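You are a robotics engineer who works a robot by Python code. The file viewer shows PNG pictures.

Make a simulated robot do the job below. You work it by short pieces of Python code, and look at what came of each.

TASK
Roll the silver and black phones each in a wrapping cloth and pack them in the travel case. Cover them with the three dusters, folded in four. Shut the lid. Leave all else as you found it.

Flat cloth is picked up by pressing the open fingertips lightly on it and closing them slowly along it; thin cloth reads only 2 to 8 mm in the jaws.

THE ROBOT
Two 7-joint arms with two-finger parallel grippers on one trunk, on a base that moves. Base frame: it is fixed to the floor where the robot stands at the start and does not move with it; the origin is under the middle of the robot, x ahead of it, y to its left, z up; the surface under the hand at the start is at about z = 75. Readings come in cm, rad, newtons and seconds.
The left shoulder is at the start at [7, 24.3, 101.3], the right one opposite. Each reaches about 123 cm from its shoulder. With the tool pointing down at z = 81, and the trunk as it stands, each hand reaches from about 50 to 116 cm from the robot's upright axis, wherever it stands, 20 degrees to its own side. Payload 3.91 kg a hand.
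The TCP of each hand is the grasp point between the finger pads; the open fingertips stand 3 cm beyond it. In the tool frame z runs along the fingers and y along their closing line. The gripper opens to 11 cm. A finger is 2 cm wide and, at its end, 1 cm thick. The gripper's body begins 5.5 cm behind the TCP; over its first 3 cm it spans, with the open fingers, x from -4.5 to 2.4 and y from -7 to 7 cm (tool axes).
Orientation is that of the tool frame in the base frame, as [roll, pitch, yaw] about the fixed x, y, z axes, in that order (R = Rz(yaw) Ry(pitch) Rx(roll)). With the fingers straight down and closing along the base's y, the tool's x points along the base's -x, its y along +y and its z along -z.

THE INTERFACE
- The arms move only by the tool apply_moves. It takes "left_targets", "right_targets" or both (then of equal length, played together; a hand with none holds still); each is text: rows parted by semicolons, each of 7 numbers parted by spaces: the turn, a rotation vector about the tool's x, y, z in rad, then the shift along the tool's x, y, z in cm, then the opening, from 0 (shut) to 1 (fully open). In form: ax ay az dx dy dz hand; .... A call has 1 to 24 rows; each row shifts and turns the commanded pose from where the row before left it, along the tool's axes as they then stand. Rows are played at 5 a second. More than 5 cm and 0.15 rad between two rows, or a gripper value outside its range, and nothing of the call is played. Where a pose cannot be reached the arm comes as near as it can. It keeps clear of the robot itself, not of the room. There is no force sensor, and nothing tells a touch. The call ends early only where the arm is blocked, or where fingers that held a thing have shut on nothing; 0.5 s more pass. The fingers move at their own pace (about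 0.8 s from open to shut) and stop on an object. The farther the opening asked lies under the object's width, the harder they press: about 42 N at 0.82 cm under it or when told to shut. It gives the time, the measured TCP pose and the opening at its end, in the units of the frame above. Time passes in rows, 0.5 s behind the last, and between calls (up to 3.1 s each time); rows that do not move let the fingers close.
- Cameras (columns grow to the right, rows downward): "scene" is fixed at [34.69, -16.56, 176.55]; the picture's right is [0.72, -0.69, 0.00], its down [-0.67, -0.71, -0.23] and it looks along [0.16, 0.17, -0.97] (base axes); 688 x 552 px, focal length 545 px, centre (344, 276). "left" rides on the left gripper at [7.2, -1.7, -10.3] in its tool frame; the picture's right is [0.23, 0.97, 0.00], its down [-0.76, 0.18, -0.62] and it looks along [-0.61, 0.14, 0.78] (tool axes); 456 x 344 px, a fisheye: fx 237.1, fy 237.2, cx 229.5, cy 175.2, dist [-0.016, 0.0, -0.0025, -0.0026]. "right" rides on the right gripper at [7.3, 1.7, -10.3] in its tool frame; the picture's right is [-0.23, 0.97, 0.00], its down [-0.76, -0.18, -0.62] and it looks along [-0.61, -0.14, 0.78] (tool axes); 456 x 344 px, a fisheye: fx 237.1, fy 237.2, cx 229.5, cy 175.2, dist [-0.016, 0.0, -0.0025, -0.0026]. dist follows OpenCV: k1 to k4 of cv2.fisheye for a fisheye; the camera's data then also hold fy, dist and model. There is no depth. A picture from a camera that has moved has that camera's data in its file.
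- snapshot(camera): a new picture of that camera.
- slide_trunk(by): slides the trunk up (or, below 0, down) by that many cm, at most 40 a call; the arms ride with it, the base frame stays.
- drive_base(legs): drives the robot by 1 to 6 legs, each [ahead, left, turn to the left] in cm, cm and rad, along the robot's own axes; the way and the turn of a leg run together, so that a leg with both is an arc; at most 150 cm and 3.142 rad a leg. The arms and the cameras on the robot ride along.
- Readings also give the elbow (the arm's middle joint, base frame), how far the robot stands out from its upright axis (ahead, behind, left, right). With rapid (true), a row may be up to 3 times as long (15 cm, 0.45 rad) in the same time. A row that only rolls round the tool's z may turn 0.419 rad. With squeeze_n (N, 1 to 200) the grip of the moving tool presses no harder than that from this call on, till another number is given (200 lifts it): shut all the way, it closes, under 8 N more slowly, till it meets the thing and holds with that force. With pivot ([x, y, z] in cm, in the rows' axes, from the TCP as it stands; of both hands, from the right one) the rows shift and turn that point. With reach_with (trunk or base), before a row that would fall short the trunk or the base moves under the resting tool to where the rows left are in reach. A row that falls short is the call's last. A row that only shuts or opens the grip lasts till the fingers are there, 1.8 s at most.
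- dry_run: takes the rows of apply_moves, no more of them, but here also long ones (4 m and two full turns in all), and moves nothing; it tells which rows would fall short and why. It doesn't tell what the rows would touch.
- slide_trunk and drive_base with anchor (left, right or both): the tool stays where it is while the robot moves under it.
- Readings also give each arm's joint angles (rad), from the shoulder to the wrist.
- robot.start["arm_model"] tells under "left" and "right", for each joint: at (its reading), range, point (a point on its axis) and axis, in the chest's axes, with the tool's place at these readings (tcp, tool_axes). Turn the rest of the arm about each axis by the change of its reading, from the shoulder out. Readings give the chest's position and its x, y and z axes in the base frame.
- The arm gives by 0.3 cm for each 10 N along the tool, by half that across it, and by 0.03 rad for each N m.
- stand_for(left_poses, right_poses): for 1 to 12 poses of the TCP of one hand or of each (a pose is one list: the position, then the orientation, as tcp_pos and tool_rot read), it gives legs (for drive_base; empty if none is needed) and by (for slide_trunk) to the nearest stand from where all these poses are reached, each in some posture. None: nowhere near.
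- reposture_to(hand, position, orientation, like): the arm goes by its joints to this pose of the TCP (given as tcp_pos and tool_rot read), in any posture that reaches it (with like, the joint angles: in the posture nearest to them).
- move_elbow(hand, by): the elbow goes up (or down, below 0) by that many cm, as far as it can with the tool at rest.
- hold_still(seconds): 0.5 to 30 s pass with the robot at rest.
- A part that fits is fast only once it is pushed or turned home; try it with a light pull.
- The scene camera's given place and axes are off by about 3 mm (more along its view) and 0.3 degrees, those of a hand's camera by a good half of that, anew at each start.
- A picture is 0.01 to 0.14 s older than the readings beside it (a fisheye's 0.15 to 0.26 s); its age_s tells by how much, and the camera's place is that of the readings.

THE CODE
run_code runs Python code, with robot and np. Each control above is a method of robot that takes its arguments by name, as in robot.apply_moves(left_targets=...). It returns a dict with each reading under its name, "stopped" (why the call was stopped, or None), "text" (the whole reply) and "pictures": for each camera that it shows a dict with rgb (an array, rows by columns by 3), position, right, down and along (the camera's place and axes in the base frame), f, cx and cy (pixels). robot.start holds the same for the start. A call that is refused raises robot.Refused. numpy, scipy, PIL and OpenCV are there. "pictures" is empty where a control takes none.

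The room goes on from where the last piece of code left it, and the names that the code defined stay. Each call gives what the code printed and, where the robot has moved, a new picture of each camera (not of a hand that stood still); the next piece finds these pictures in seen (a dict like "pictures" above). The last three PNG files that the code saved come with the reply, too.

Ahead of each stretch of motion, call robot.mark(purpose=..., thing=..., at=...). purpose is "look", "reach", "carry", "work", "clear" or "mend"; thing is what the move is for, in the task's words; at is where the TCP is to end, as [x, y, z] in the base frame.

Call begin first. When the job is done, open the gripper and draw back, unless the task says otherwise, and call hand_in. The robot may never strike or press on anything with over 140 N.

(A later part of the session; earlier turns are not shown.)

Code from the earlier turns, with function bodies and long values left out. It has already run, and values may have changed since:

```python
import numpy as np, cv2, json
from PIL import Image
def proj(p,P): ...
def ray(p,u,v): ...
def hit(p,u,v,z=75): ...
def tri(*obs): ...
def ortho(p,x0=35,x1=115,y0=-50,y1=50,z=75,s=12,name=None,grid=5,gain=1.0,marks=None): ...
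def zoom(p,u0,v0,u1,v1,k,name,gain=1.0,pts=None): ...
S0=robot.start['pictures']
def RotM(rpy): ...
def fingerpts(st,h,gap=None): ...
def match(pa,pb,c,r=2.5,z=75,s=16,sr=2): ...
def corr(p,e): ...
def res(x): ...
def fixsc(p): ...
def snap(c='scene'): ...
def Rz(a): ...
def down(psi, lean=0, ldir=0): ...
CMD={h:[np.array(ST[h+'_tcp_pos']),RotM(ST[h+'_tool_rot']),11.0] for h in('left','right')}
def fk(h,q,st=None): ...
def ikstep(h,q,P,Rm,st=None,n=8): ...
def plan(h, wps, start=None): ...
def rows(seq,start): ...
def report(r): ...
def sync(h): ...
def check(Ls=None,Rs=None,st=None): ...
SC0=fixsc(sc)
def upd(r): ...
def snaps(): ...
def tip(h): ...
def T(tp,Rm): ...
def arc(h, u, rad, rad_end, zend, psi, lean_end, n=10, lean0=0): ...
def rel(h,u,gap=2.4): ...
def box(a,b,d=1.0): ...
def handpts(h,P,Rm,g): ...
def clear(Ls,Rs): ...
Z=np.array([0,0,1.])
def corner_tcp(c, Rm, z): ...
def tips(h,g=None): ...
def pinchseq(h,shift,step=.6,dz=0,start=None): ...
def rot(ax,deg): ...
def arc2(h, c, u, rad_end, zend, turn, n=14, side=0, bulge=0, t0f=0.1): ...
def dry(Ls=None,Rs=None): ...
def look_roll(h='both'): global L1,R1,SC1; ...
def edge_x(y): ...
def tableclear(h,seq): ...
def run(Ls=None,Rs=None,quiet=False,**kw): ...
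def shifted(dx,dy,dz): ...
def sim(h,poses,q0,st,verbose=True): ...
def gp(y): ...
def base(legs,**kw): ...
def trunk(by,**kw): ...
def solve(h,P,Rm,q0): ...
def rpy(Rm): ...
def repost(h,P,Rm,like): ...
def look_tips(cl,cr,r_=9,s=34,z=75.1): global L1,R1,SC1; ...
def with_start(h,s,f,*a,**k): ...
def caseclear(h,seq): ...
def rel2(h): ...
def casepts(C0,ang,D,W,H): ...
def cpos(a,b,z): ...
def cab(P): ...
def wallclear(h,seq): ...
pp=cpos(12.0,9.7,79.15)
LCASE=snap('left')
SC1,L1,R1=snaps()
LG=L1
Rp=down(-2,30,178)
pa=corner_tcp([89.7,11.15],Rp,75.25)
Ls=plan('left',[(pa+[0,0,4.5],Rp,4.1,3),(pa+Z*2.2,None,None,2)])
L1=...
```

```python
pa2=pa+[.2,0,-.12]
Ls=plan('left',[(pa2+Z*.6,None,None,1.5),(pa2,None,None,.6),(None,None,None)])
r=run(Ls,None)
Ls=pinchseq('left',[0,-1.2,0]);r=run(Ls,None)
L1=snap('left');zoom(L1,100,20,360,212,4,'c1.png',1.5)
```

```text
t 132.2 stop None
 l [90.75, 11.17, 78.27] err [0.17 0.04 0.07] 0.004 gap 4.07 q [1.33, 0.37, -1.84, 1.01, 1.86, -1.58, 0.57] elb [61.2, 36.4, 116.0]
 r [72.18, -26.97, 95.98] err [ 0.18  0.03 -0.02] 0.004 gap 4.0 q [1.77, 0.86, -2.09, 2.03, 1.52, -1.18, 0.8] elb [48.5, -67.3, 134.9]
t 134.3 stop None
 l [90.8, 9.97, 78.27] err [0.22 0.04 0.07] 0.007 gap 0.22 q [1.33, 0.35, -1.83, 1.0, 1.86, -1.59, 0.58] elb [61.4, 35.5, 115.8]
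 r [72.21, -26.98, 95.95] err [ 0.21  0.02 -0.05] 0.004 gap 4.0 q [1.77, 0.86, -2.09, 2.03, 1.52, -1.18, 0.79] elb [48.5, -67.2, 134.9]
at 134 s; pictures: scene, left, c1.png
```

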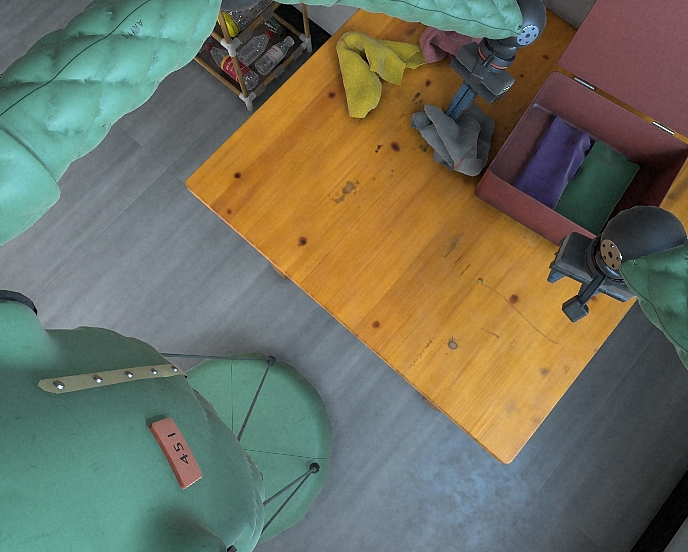

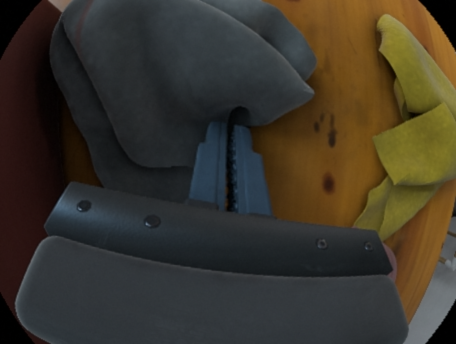

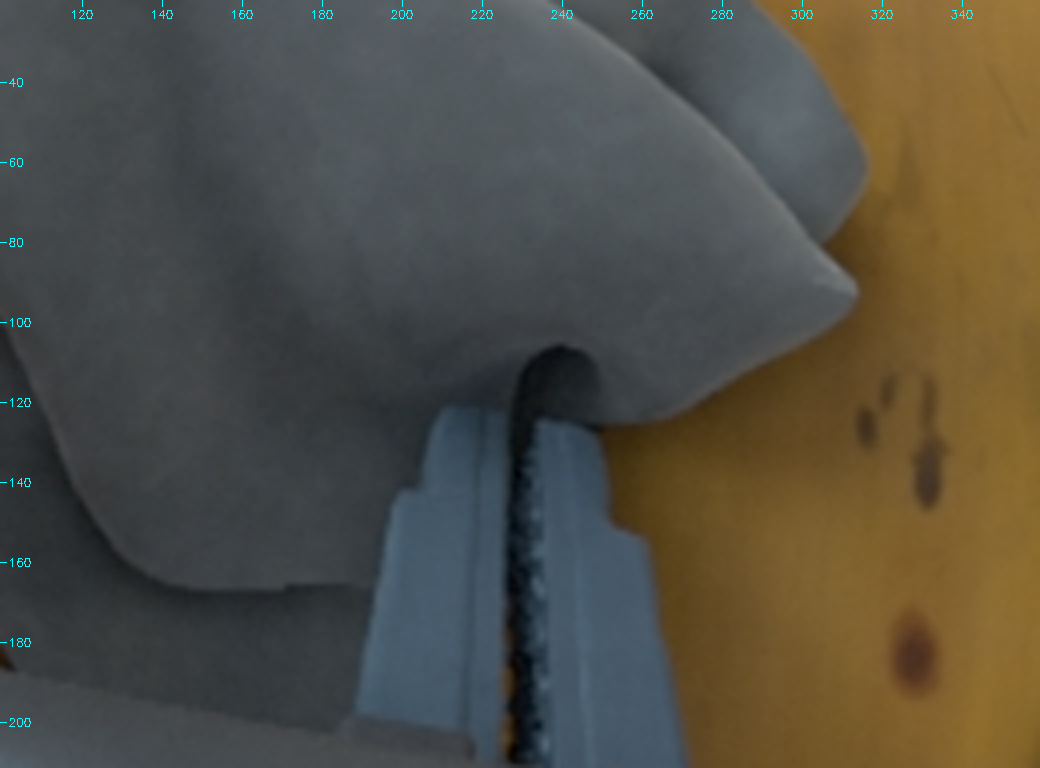

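```python
robot.mark(purpose='work',thing='lift the grey duster by a corner so that it hangs open',at=[66,9,118])
Ls=plan('left',[([89.5,10,84],None,0,2.5),([82,10,100],down(0,0,0),0,3.5),([66,9,118],down(0,28,0),0,3.5)])
Rs=plan('right',[([62,-20,101],down(78,50,78),6,4,len(Ls)-2)])
clear(Ls,Rs);check(Ls,Rs)
if dry(Ls,Rs):
    r=run(Ls,Rs);r=robot.hold_still(seconds=.7)
    SC1,L1,R1=snaps()
    zoom(SC1,260,0,480,240,4,'c1.png',1.4)
    Image.fromarray(cv2.rotate(zoom(R1,100,0,380,220,4,None,1.5),cv2.ROTATE_180)).save('c2.png')
```

```text
hand-hand 26.7 at 10 of 16 min z [77.04 93.22]
left 16 margin [1.11 0.76 0.74 0.16 0.98 0.39 1.47] end [ 1.86  0.85 -1.75  2.35  1.24 -1.43  1.54] elbow [ 49.  58. 140.]
right 14 margin [1.21 1.28 0.48 0.23 1.17 0.88 2.26] end [ 1.62  1.14 -2.    2.28  1.69 -0.43 -0.46] elbow [ 37. -76. 129.]
every row is in reach
t 138.7 stop None
 l [66.02, 9.12, 117.85] err [ 0.02  0.12 -0.15] 0.005 gap 0.22 q [1.86, 0.86, -1.75, 2.36, 1.24, -1.43, 1.54] elb [48.0, 58.5, 139.6]
 r [62.08, -19.96, 101.01] err [0.08 0.04 0.01] 0.004 gap 6.01 q [1.61, 1.15, -1.98, 2.29, 1.68, -0.44, -0.45] elb [36.2, -76.5, 128.8]
at 141 s; pictures: scene, right, left, c1.png, c2.png
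```

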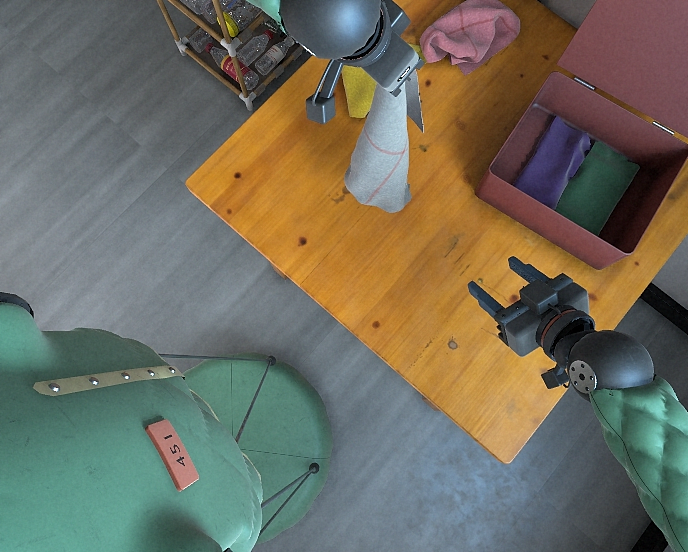

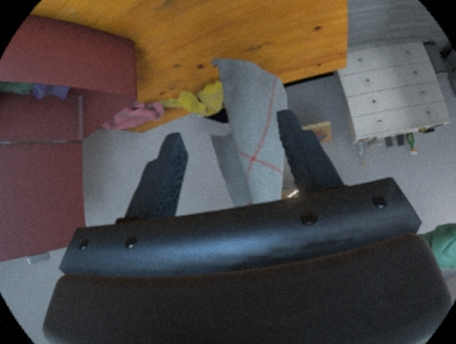

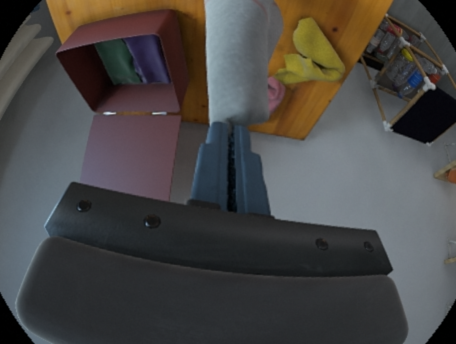

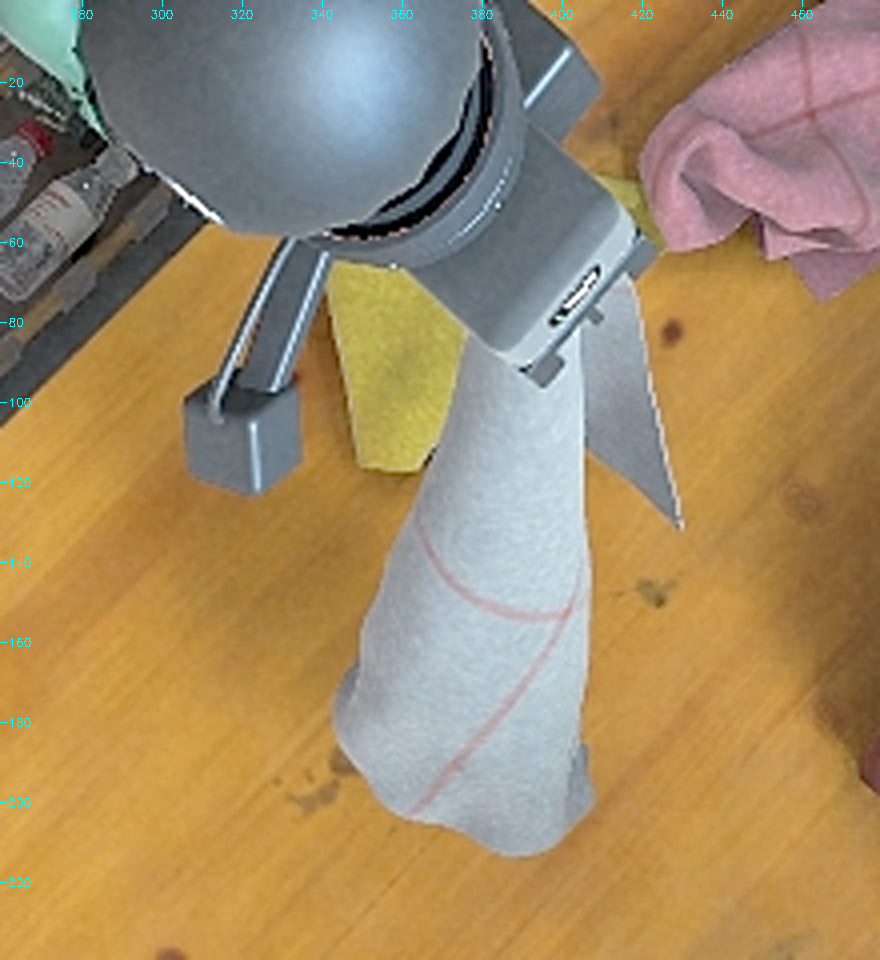

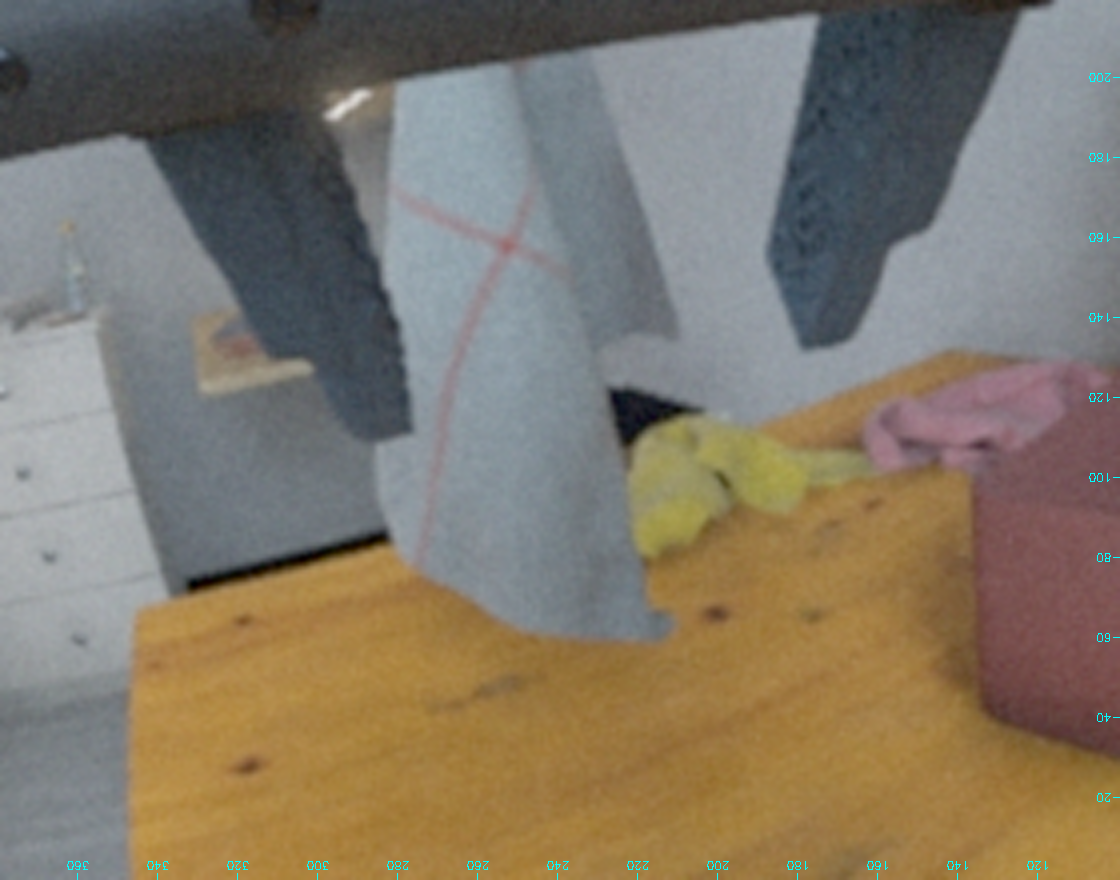

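```python
def epi(pa,u,v,pb,zs):
    return np.array([proj(pb,hit(pa,u,v,z)) for z in zs])
print('tip',tip('left'))
for nm,a,b in[('B',(429.7,131.2),(209.5,135.2)),('cross',(401,152.5),(252.3,158.3)),('line end',(362.5,203.5),(274.5,77.5))]:
    print(nm,tri((SC1,*a),(R1,*b)))
print(hit(R1,211,62,75.3),hit(SC1,408,197,75.3),hit(SC1,390,213,75.3),hit(R1,245,60,75.3))
zs=np.arange(84,114,4)
print(epi(SC1,424,100,R1,zs).round(),epi(SC1,419,72,R1,zs).round(), epi(SC1,407,113,R1,zs).round())
Image.fromarray(np.hstack([zoom(SC1,385,55,450,150,9,None,1.3),cv2.resize(zoom(L1,180,0,310,140,6,None,1.3),(794,855))])).save('c1.png')
```

```text
tip [ 67.40841469   9.         115.35115722]
B (array([74.58683591,  5.85340015, 93.0274498 ]), [np.float64(0.48), np.float64(0.48)])
cross (array([66.8228131 ,  4.79464426, 98.54841456]), [np.float64(0.18), np.float64(0.18)])
line end (array([60.44583192,  6.17160667, 85.57916176]), [np.float64(0.24), np.float64(0.24)])
[73.44342071 11.69872905 75.3       ] [70.51485174  3.51354738 75.3       ] [65.61941769  3.58910579 75.3       ] [66.79835203 15.74938443 75.3       ]
[[182. 112.]
 [189. 125.]
 [197. 140.]
 [207. 157.]
 [218. 175.]
 [230. 196.]
 [243. 218.]
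 [257. 241.]] [[180. 120.]
 [187. 132.]
 [194. 145.]
 [203. 160.]
 [213. 177.]
 [223. 196.]
 [235. 216.]
 [248. 237.]] [[198. 107.]
 [206. 120.]
 [215. 136.]
 [225. 153.]
 [236. 172.]
 [248. 193.]
 [261. 215.]
 [275. 239.]]
at 141 s; pictures: c1.png
```

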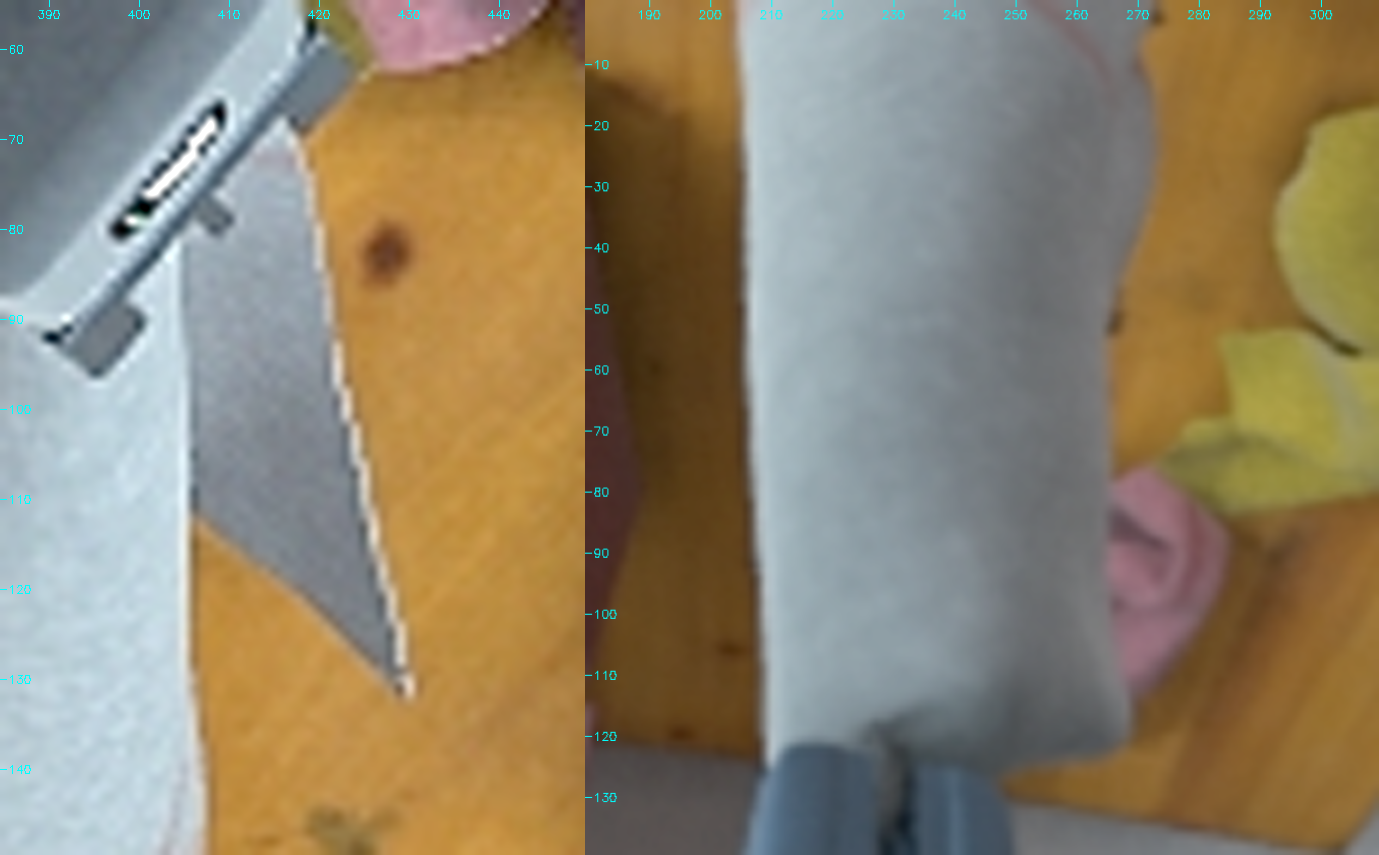

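```python
def nrm(v): v=np.array(v,float);return v/np.linalg.norm(v)
def frame(z,y):
    z=nrm(z);y=nrm(np.array(y)-z*(z@np.array(y)));return np.stack([np.cross(y,z),y,z],1)
B=np.array([74.6,5.85,93.0]);e1=nrm(tip('left')-B);e2=nrm(hit(SC1,407,113,91.7)-B);n=nrm(np.cross(e1,e2));print(e1,e2,n,e1@e2)
zt=nrm(e2-.15*e1);Rg=frame(zt,n if n@CMD['right'][1][:,1]>0 else -n);print(Rg.round(2))
tg=B+3*e2+.85*e1
robot.mark(purpose='reach',thing='second corner of the grey duster',at=T(tg,Rg).round(1).tolist())
Rs=plan('right',[(T(tg,Rg)-zt*7,Rg,4.5,3.5)])
clear(None,Rs);check(None,Rs+plan('right',[(T(tg,Rg),Rg,4.5)],start=Rs[-1]));print(wallclear('right',Rs))
if dry(None,Rs):
    r=run(None,Rs);SC2,L2,R2=snaps()
    a=cv2.rotate(zoom(R2,130,30,330,220,4.5,None,1.5,[B,B+3*e1,B+3*e2,B+6*e1]),cv2.ROTATE_180);b=zoom(SC2,380,50,490,221,5,None,1.3,[B])
    Image.fromarray(np.hstack([a[:855],b[:855]])).save('c1.png')
```

```text
[-0.30357063  0.13296755  0.94348529] [ 0.13690411  0.96231113 -0.23497775] [-0.9478872   0.05837143 -0.31321339] -0.13530196681442197
[[ 0.26 -0.95  0.18]
 [-0.4   0.06  0.91]
 [-0.88 -0.31 -0.37]]
hand-hand 17.2 at 6 of 7 min z [114.88  90.12]
right 9 margin [1.39 1.01 0.6  0.28 1.   1.64 1.98] end [ 1.3   0.61 -1.79  1.86  1.78 -0.1  -0.9 ] elbow [ 56. -57. 116.]
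9.44
every row is in reach
t 143.6 stop None
 l [66.09, 9.29, 117.81] err [ 0.09  0.29 -0.19] 0.007 gap 0.22 q [1.86, 0.86, -1.75, 2.37, 1.24, -1.44, 1.54] elb [47.9, 58.5, 139.7]
 r [73.15, -0.17, 96.76] err [0.17 0.12 0.01] 0.006 gap 4.51 q [1.27, 0.75, -1.7, 1.97, 1.81, -0.19, -0.96] elb [51.0, -62.8, 116.5]
at 145 s; pictures: scene, right, c1.png
```

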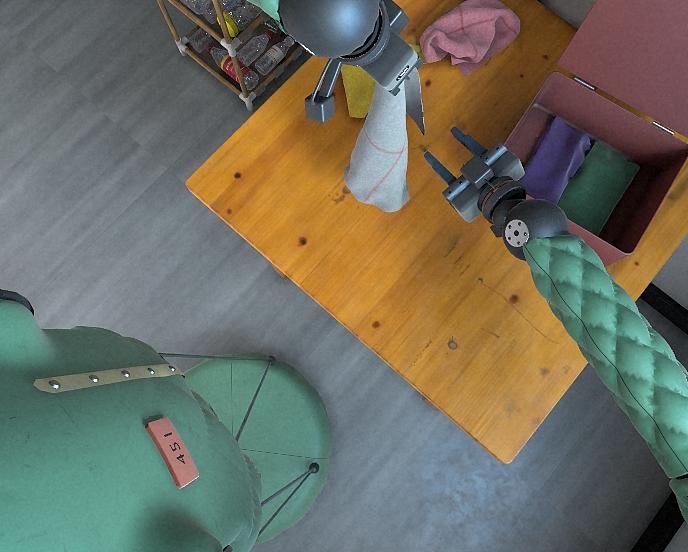

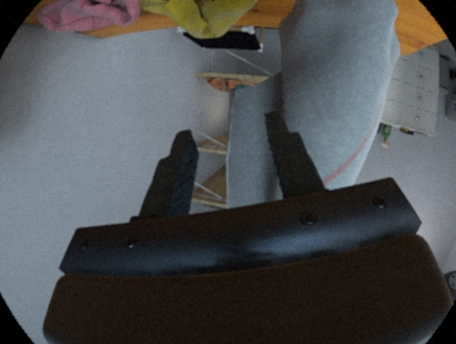

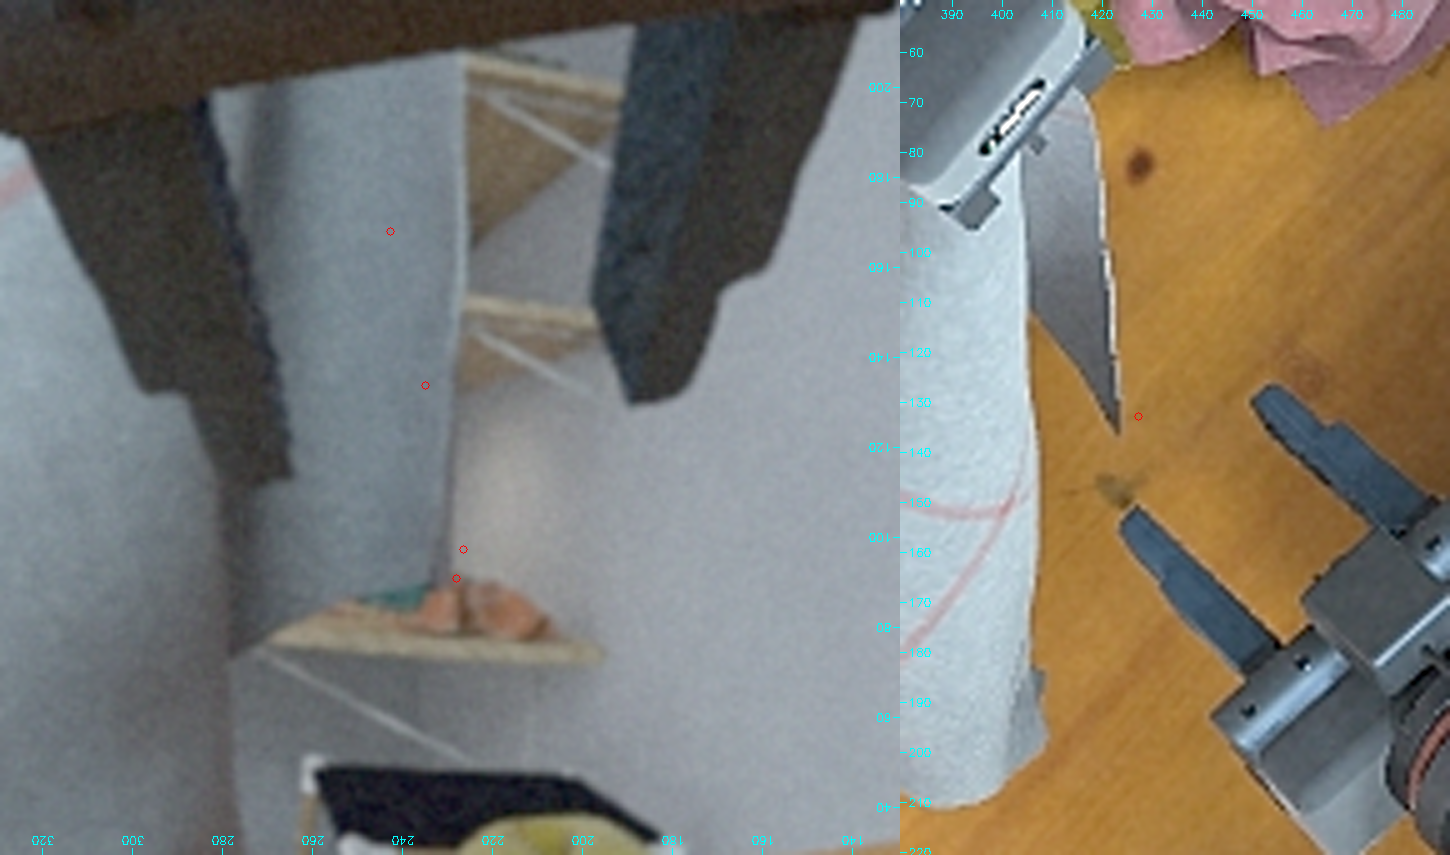

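```python
B,er=tri((SC2,423.4,136.8),(R2,232,89.7));print(B,er)
def line3(pa,a0,a1,pb,b0,b1):
    d=nrm(np.cross(np.cross(ray(pa,*a0),ray(pa,*a1)),np.cross(ray(pb,*b0),ray(pb,*b1))));return d
e2=line3(SC2,(423.4,136.8),(413,119),R2,(232,89.7),(255,85));e1=line3(SC2,(423.4,136.8),(422,110),R2,(232,89.7),(226,150));print(e1,e2)
print(epi(SC2,413,119,R2,np.arange(88,96,1)).round())
```

```text
[74.11772889  5.96155058 92.29050982] [np.float64(0.15), np.float64(0.15)]
[0.03568356 0.27084845 0.9619604 ] [-0.29559893 -0.95514928  0.01763895]
[[215.  50.]
 [218.  59.]
 [222.  68.]
 [225.  78.]
 [228.  88.]
 [232.  99.]
 [235. 110.]
 [239. 122.]]
at 145 s; pictures: none, as the robot has not moved
```

```python
tg=B+2.8*zt+1.0*e1-np.array([.17,.12,0])
Rs=plan('right',[(T(tg,Rg)-zt*3.5,None,None,2),(T(tg,Rg),None,None,1.8),(None,None,None),(None,None,0)])
r=run(None,Rs,squeeze_n=25);SC2,L2,R2=snaps()
a=cv2.rotate(zoom(R2,130,30,330,220,4.5,None,1.5),cv2.ROTATE_180);b=zoom(SC2,380,50,490,221,5,None,1.3)
Image.fromarray(np.hstack([a[:855],b[:855]])).save('c1.png')
```

```text
t 149.5 stop None
 l [66.06, 9.34, 117.83] err [ 0.06  0.34 -0.17] 0.005 gap 0.22 q [1.86, 0.86, -1.75, 2.37, 1.24, -1.44, 1.54] elb [47.9, 58.5, 139.7]
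 r [74.15, 5.93, 93.34] err [0.2  0.   0.01] 0.009 gap 0.2 q [1.31, 0.62, -1.8, 1.88, 1.77, -0.1, -0.9] elb [55.4, -56.9, 116.4]
at 150 s; pictures: scene, right, c1.png
```

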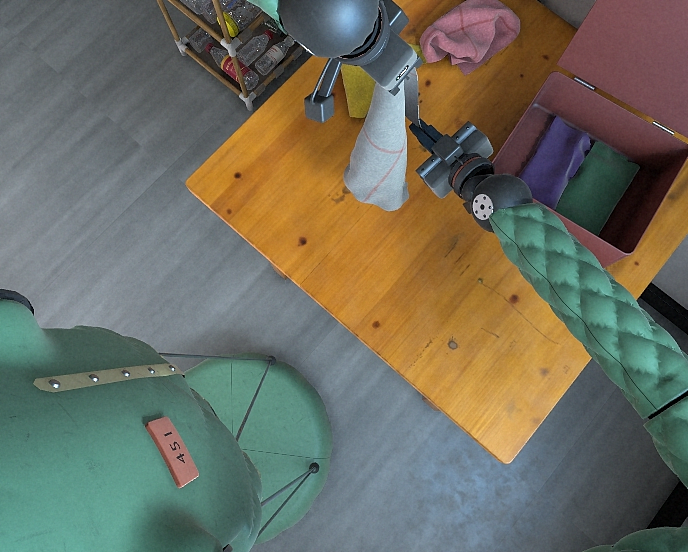

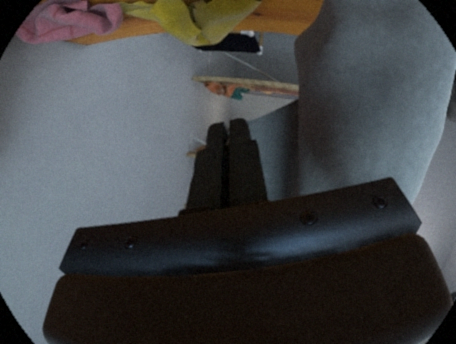

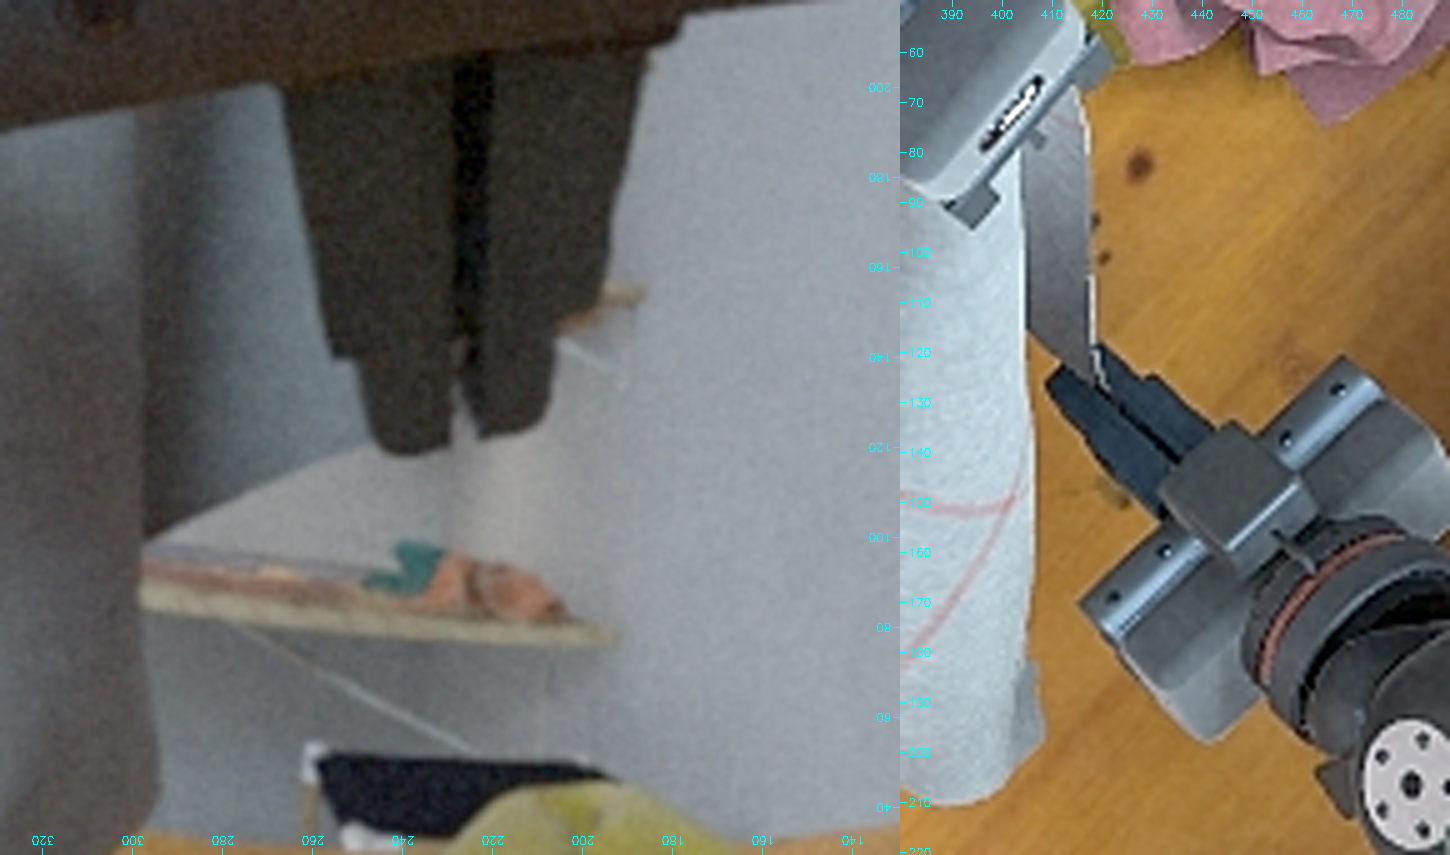

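```python
robot.mark(purpose='work',thing='spread the grey duster by its two corners',at=[73,-6,107])
Ra=down(0,20,0);Rb=down(90,10,90)
Ls=plan('left',[(T([72,16.2,106.8],Ra),Ra,0,3,10)])
Rs=plan('right',[(T([72,-6.2,105],Rb),Rb,0,3,10)])
print(len(Ls),len(Rs),[round(np.linalg.norm(a[0]+3*a[1][:,2]-b[0]-1.5*b[1][:,2]),1) for a,b in zip(Ls,Rs)])
clear(Ls,Rs);check(Ls,Rs)
if dry(Ls,Rs):
    r=run(Ls,Rs);SC1,L1,R1=snaps();zoom(SC1,300,0,560,260,4,'c1.png',1.3)
```

```text
10 10 [np.float64(21.6), np.float64(19.9), np.float64(18.5), np.float64(17.5), np.float64(17.1), np.float64(17.2), np.float64(17.9), np.float64(19.1), np.float64(20.7), np.float64(22.7)]
hand-hand 11.8 at 6 of 10 min z [106.46  89.48]
left 10 margin [1.12 1.26 0.74 0.18 1.61 0.59 1.48] end [ 1.76  0.95 -1.83  2.22  1.25 -1.32  1.32] elbow [ 46.  62. 135.]
right 10 margin [0.7  0.7  0.07 0.51 0.64 1.37 2.32] end [ 2.26  0.3  -2.5   1.98  2.23 -0.63 -0.53] elbow [ 54. -42. 160.]
every row is in reach
t 152.8 stop None
 l [71.09, 16.38, 109.48] err [ 0.12  0.18 -0.14] 0.002 gap 0.22 q [1.76, 0.96, -1.82, 2.23, 1.25, -1.33, 1.33] elb [44.8, 62.2, 135.0]
 r [72.15, -6.6, 107.87] err [ 0.15  0.12 -0.08] 0.006 gap 0.2 q [1.93, 0.56, -2.04, 2.0, 1.78, -1.03, -0.26] elb [56.1, -54.7, 144.5]
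at 154 s; pictures: scene, right, left, c1.png
```

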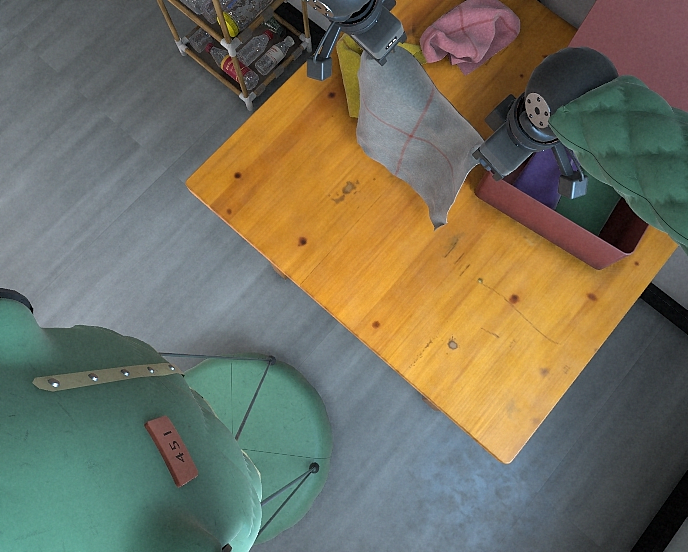

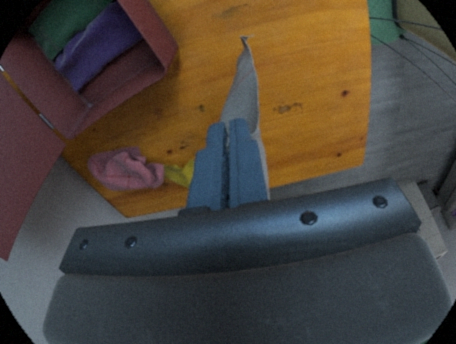

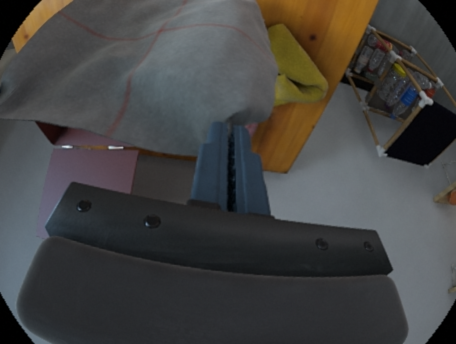

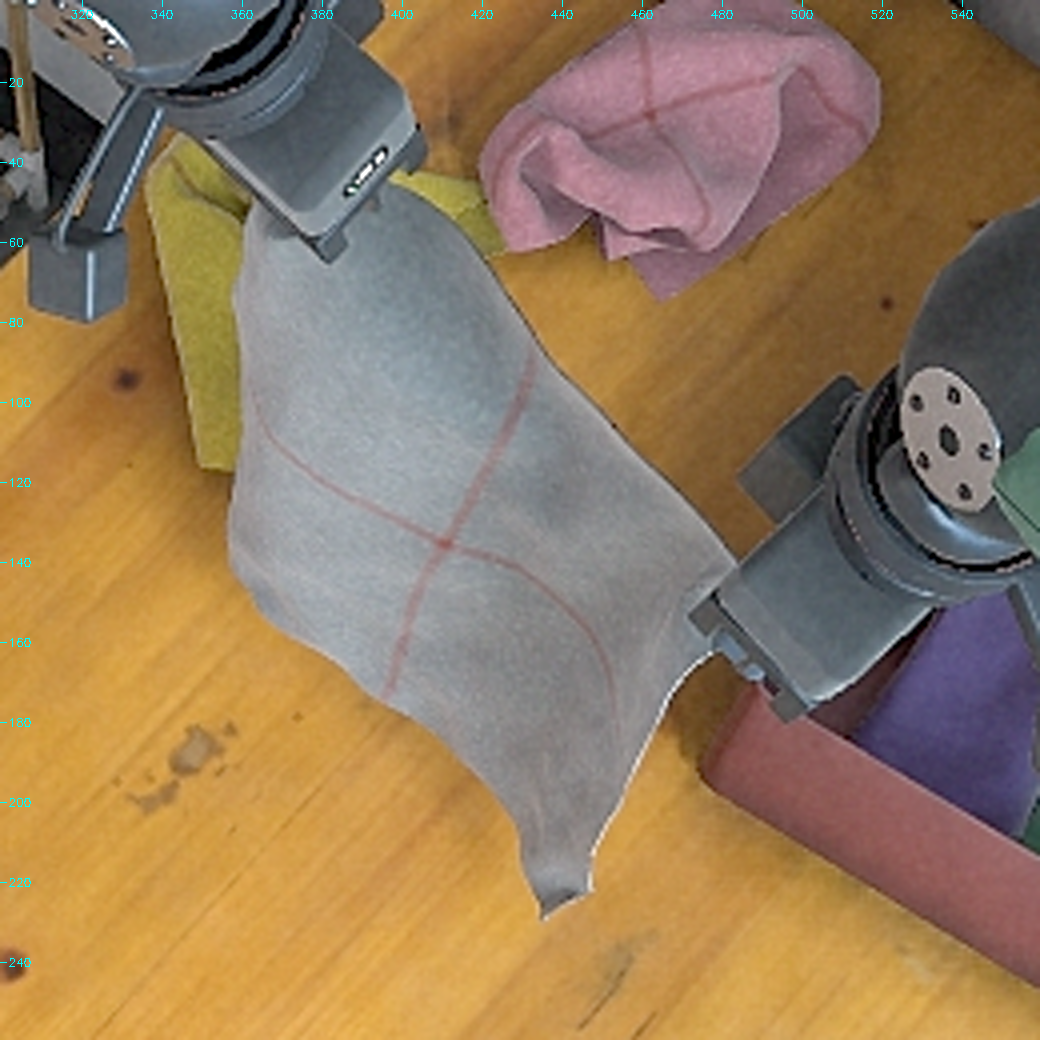

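```python
robot.mark(purpose='work',thing='fold the grey duster in half',at=[53,-6.5,91])
def two(path,yl,yr,dzr=-1.6,v=2.5):
    # path: (x,z,Rl,Rr[,dxl]) of the fingertips; both hands in step
    Ls=[];Rs=[];sl,sr=CMD['left'],CMD['right']
    for w in path:
        dxl=w[4] if len(w)>4 else 0; dz=w[5] if len(w)>5 else dzr
        a=(T([w[0]+dxl,yl,w[1]],w[2]),w[2],0);b=(T([w[0],yr,w[1]+dz],w[3]),w[3],0)
        n=max(len(plan('left',[a+(v,)],sl)),len(plan('right',[b+(v,)],sr)))
        Ls+=plan('left',[a+(v,n)],sl);Rs+=plan('right',[b+(v,n)],sr);sl,sr=Ls[-1],Rs[-1]
    return Ls,Rs
Rb=down(90,5,90)
Ls,Rs=two([(71.5,104,down(0,20,0),Rb,.5),(62,98,down(0,18,0),Rb,.5),(55,94,down(0,14,0),Rb,.8),(52.5,89.8,down(0,8,0),Rb,1.2)],16.6,-6.8)
clear(Ls,Rs);check(Ls,Rs)
if dry(Ls,Rs):
    r=run(Ls,Rs);SC1,L1,R1=snaps();ortho(SC1,42,82,-16,28,z=75.2,s=24,name='o1.png',gain=1.3)
```

```text
hand-hand 14.0 at 0 of 13 min z [89.66 88.11]
left 13 margin [1.23 1.35 0.57 0.05 1.63 0.69 1.45] end [ 1.53  1.   -2.    2.43  1.05 -1.29  1.53] elbow [ 44.  64. 126.]
right 13 margin [1.05 0.87 0.32 0.21 1.09 0.94 2.71] end [ 1.77  0.47 -2.24  2.3   1.27 -0.94  0.29] elbow [ 60. -50. 137.]
every row is in reach
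t 158.1 stop None
 l [53.51, 16.75, 92.52] err [ 0.23  0.15 -0.25] 0.005 gap 0.22 q [1.53, 1.01, -2.0, 2.44, 1.04, -1.29, 1.53] elb [42.9, 63.9, 126.6]
 r [52.8, -7.07, 91.09] err [ 0.3  -0.01 -0.1 ] 0.006 gap 0.2 q [1.78, 0.47, -2.24, 2.31, 1.26, -0.94, 0.3] elb [60.1, -50.3, 137.4]
at 158 s; pictures: scene, right, left, o1.png
```

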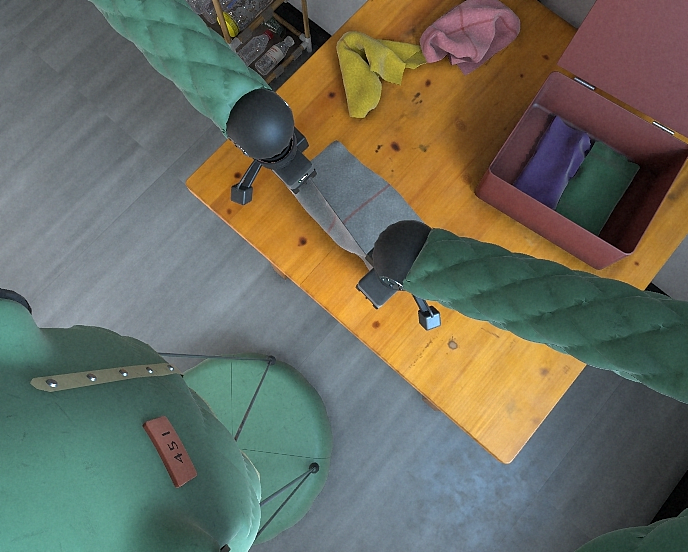

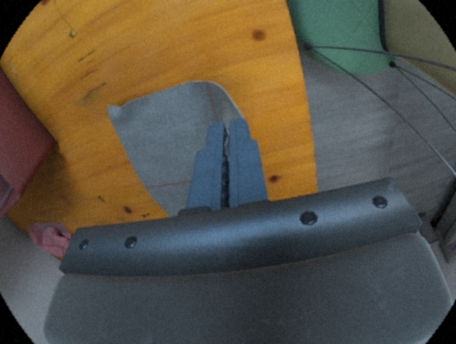

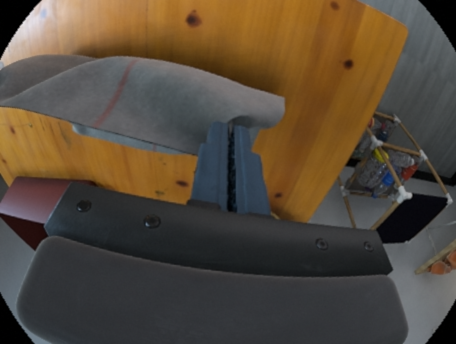

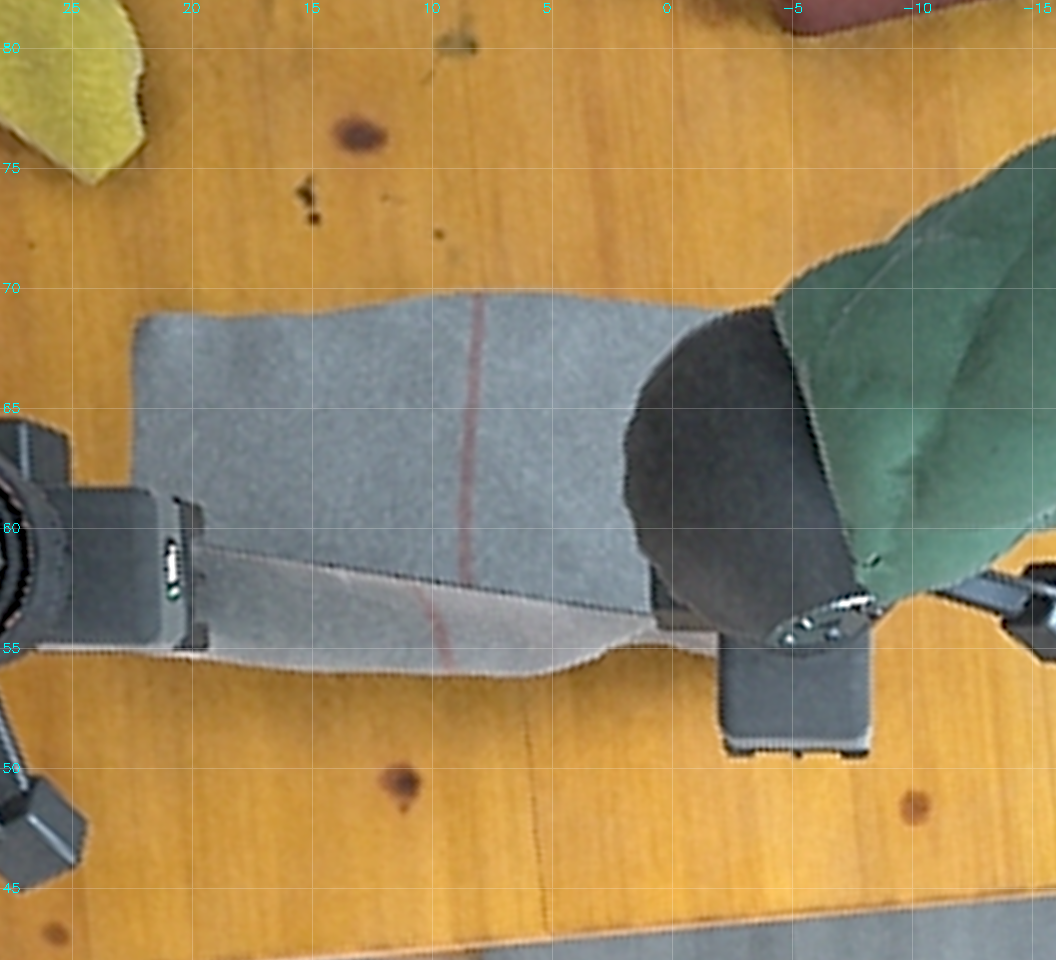

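```python
ortho(R1,50,78,-14,14,z=75.2,s=24,name='o2.png',gain=1.3)
def tw(path,v=2.5):
    Ls=[];Rs=[];sl,sr=CMD['left'],CMD['right']
    for tl,Ra,tr,Rb in path:
        a=(T(tl,Ra),Ra,0);b=(T(tr,Rb),Rb,0)
        n=max(len(plan('left',[a+(v,)],sl)),len(plan('right',[b+(v,)],sr)))
        Ls+=plan('left',[a+(v,n)],sl);Rs+=plan('right',[b+(v,n)],sr);sl,sr=Ls[-1],Rs[-1]
    return Ls,Rs
Ls,Rs=tw([([58.5,17.3,87.3],down(0,0,0),[57.5,-6.1,86.6],down(90,12,180)),
          ([63,18,83.8],down(0,12,180),[62.3,-5.4,83.5],down(90,26,180)),
          ([66.2,18.2,80],down(0,23,180),[65.5,-5.2,80],down(90,37,180)),
          ([67.3,18.2,77.0],down(0,30,180),[66.6,-5.2,77.2],down(90,45,180))])
clear(Ls,Rs);check(Ls,Rs);print(caseclear('right',Rs))
if dry(Ls,Rs):
    r=run(Ls,Rs);SC1,L1,R1=snaps();ortho(SC1,42,82,-16,28,z=75.5,s=24,name='o1.png',gain=1.3)
    Image.fromarray(np.hstack([zoom(L1,60,0,360,220,3,None,1.3),zoom(R1,96,0,396,220,3,None,1.3)])).save('c1.png')
```

```text
hand-hand 12.5 at 2 of 11 min z [76.5  76.39]
left 11 margin [1.44 1.13 0.57 0.14 1.05 0.62 1.53] end [ 1.39  0.73 -1.97  1.68  1.81 -1.38  0.88] elbow [ 53.  54. 120.]
right 11 margin [1.19 0.71 0.32 0.29 0.62 0.61 2.32] end [ 1.44  0.31 -2.12  1.44  2.24 -1.39 -0.68] elbow [ 63. -42. 121.]
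0.0
every row is in reach
t 161.0 stop None
 l [68.92, 18.25, 79.42] err [ 0.12  0.05 -0.18] 0.002 gap 0.22 q [1.4, 0.74, -1.97, 1.71, 1.8, -1.38, 0.9] elb [52.4, 54.2, 120.8]
 r [68.87, -5.12, 79.38] err [0.15 0.08 0.06] 0.014 gap 0.2 q [1.45, 0.33, -2.11, 1.48, 2.22, -1.38, -0.66] elb [62.8, -42.8, 121.4]
at 161 s; pictures: scene, right, left, o2.png, o1.png, c1.png
```

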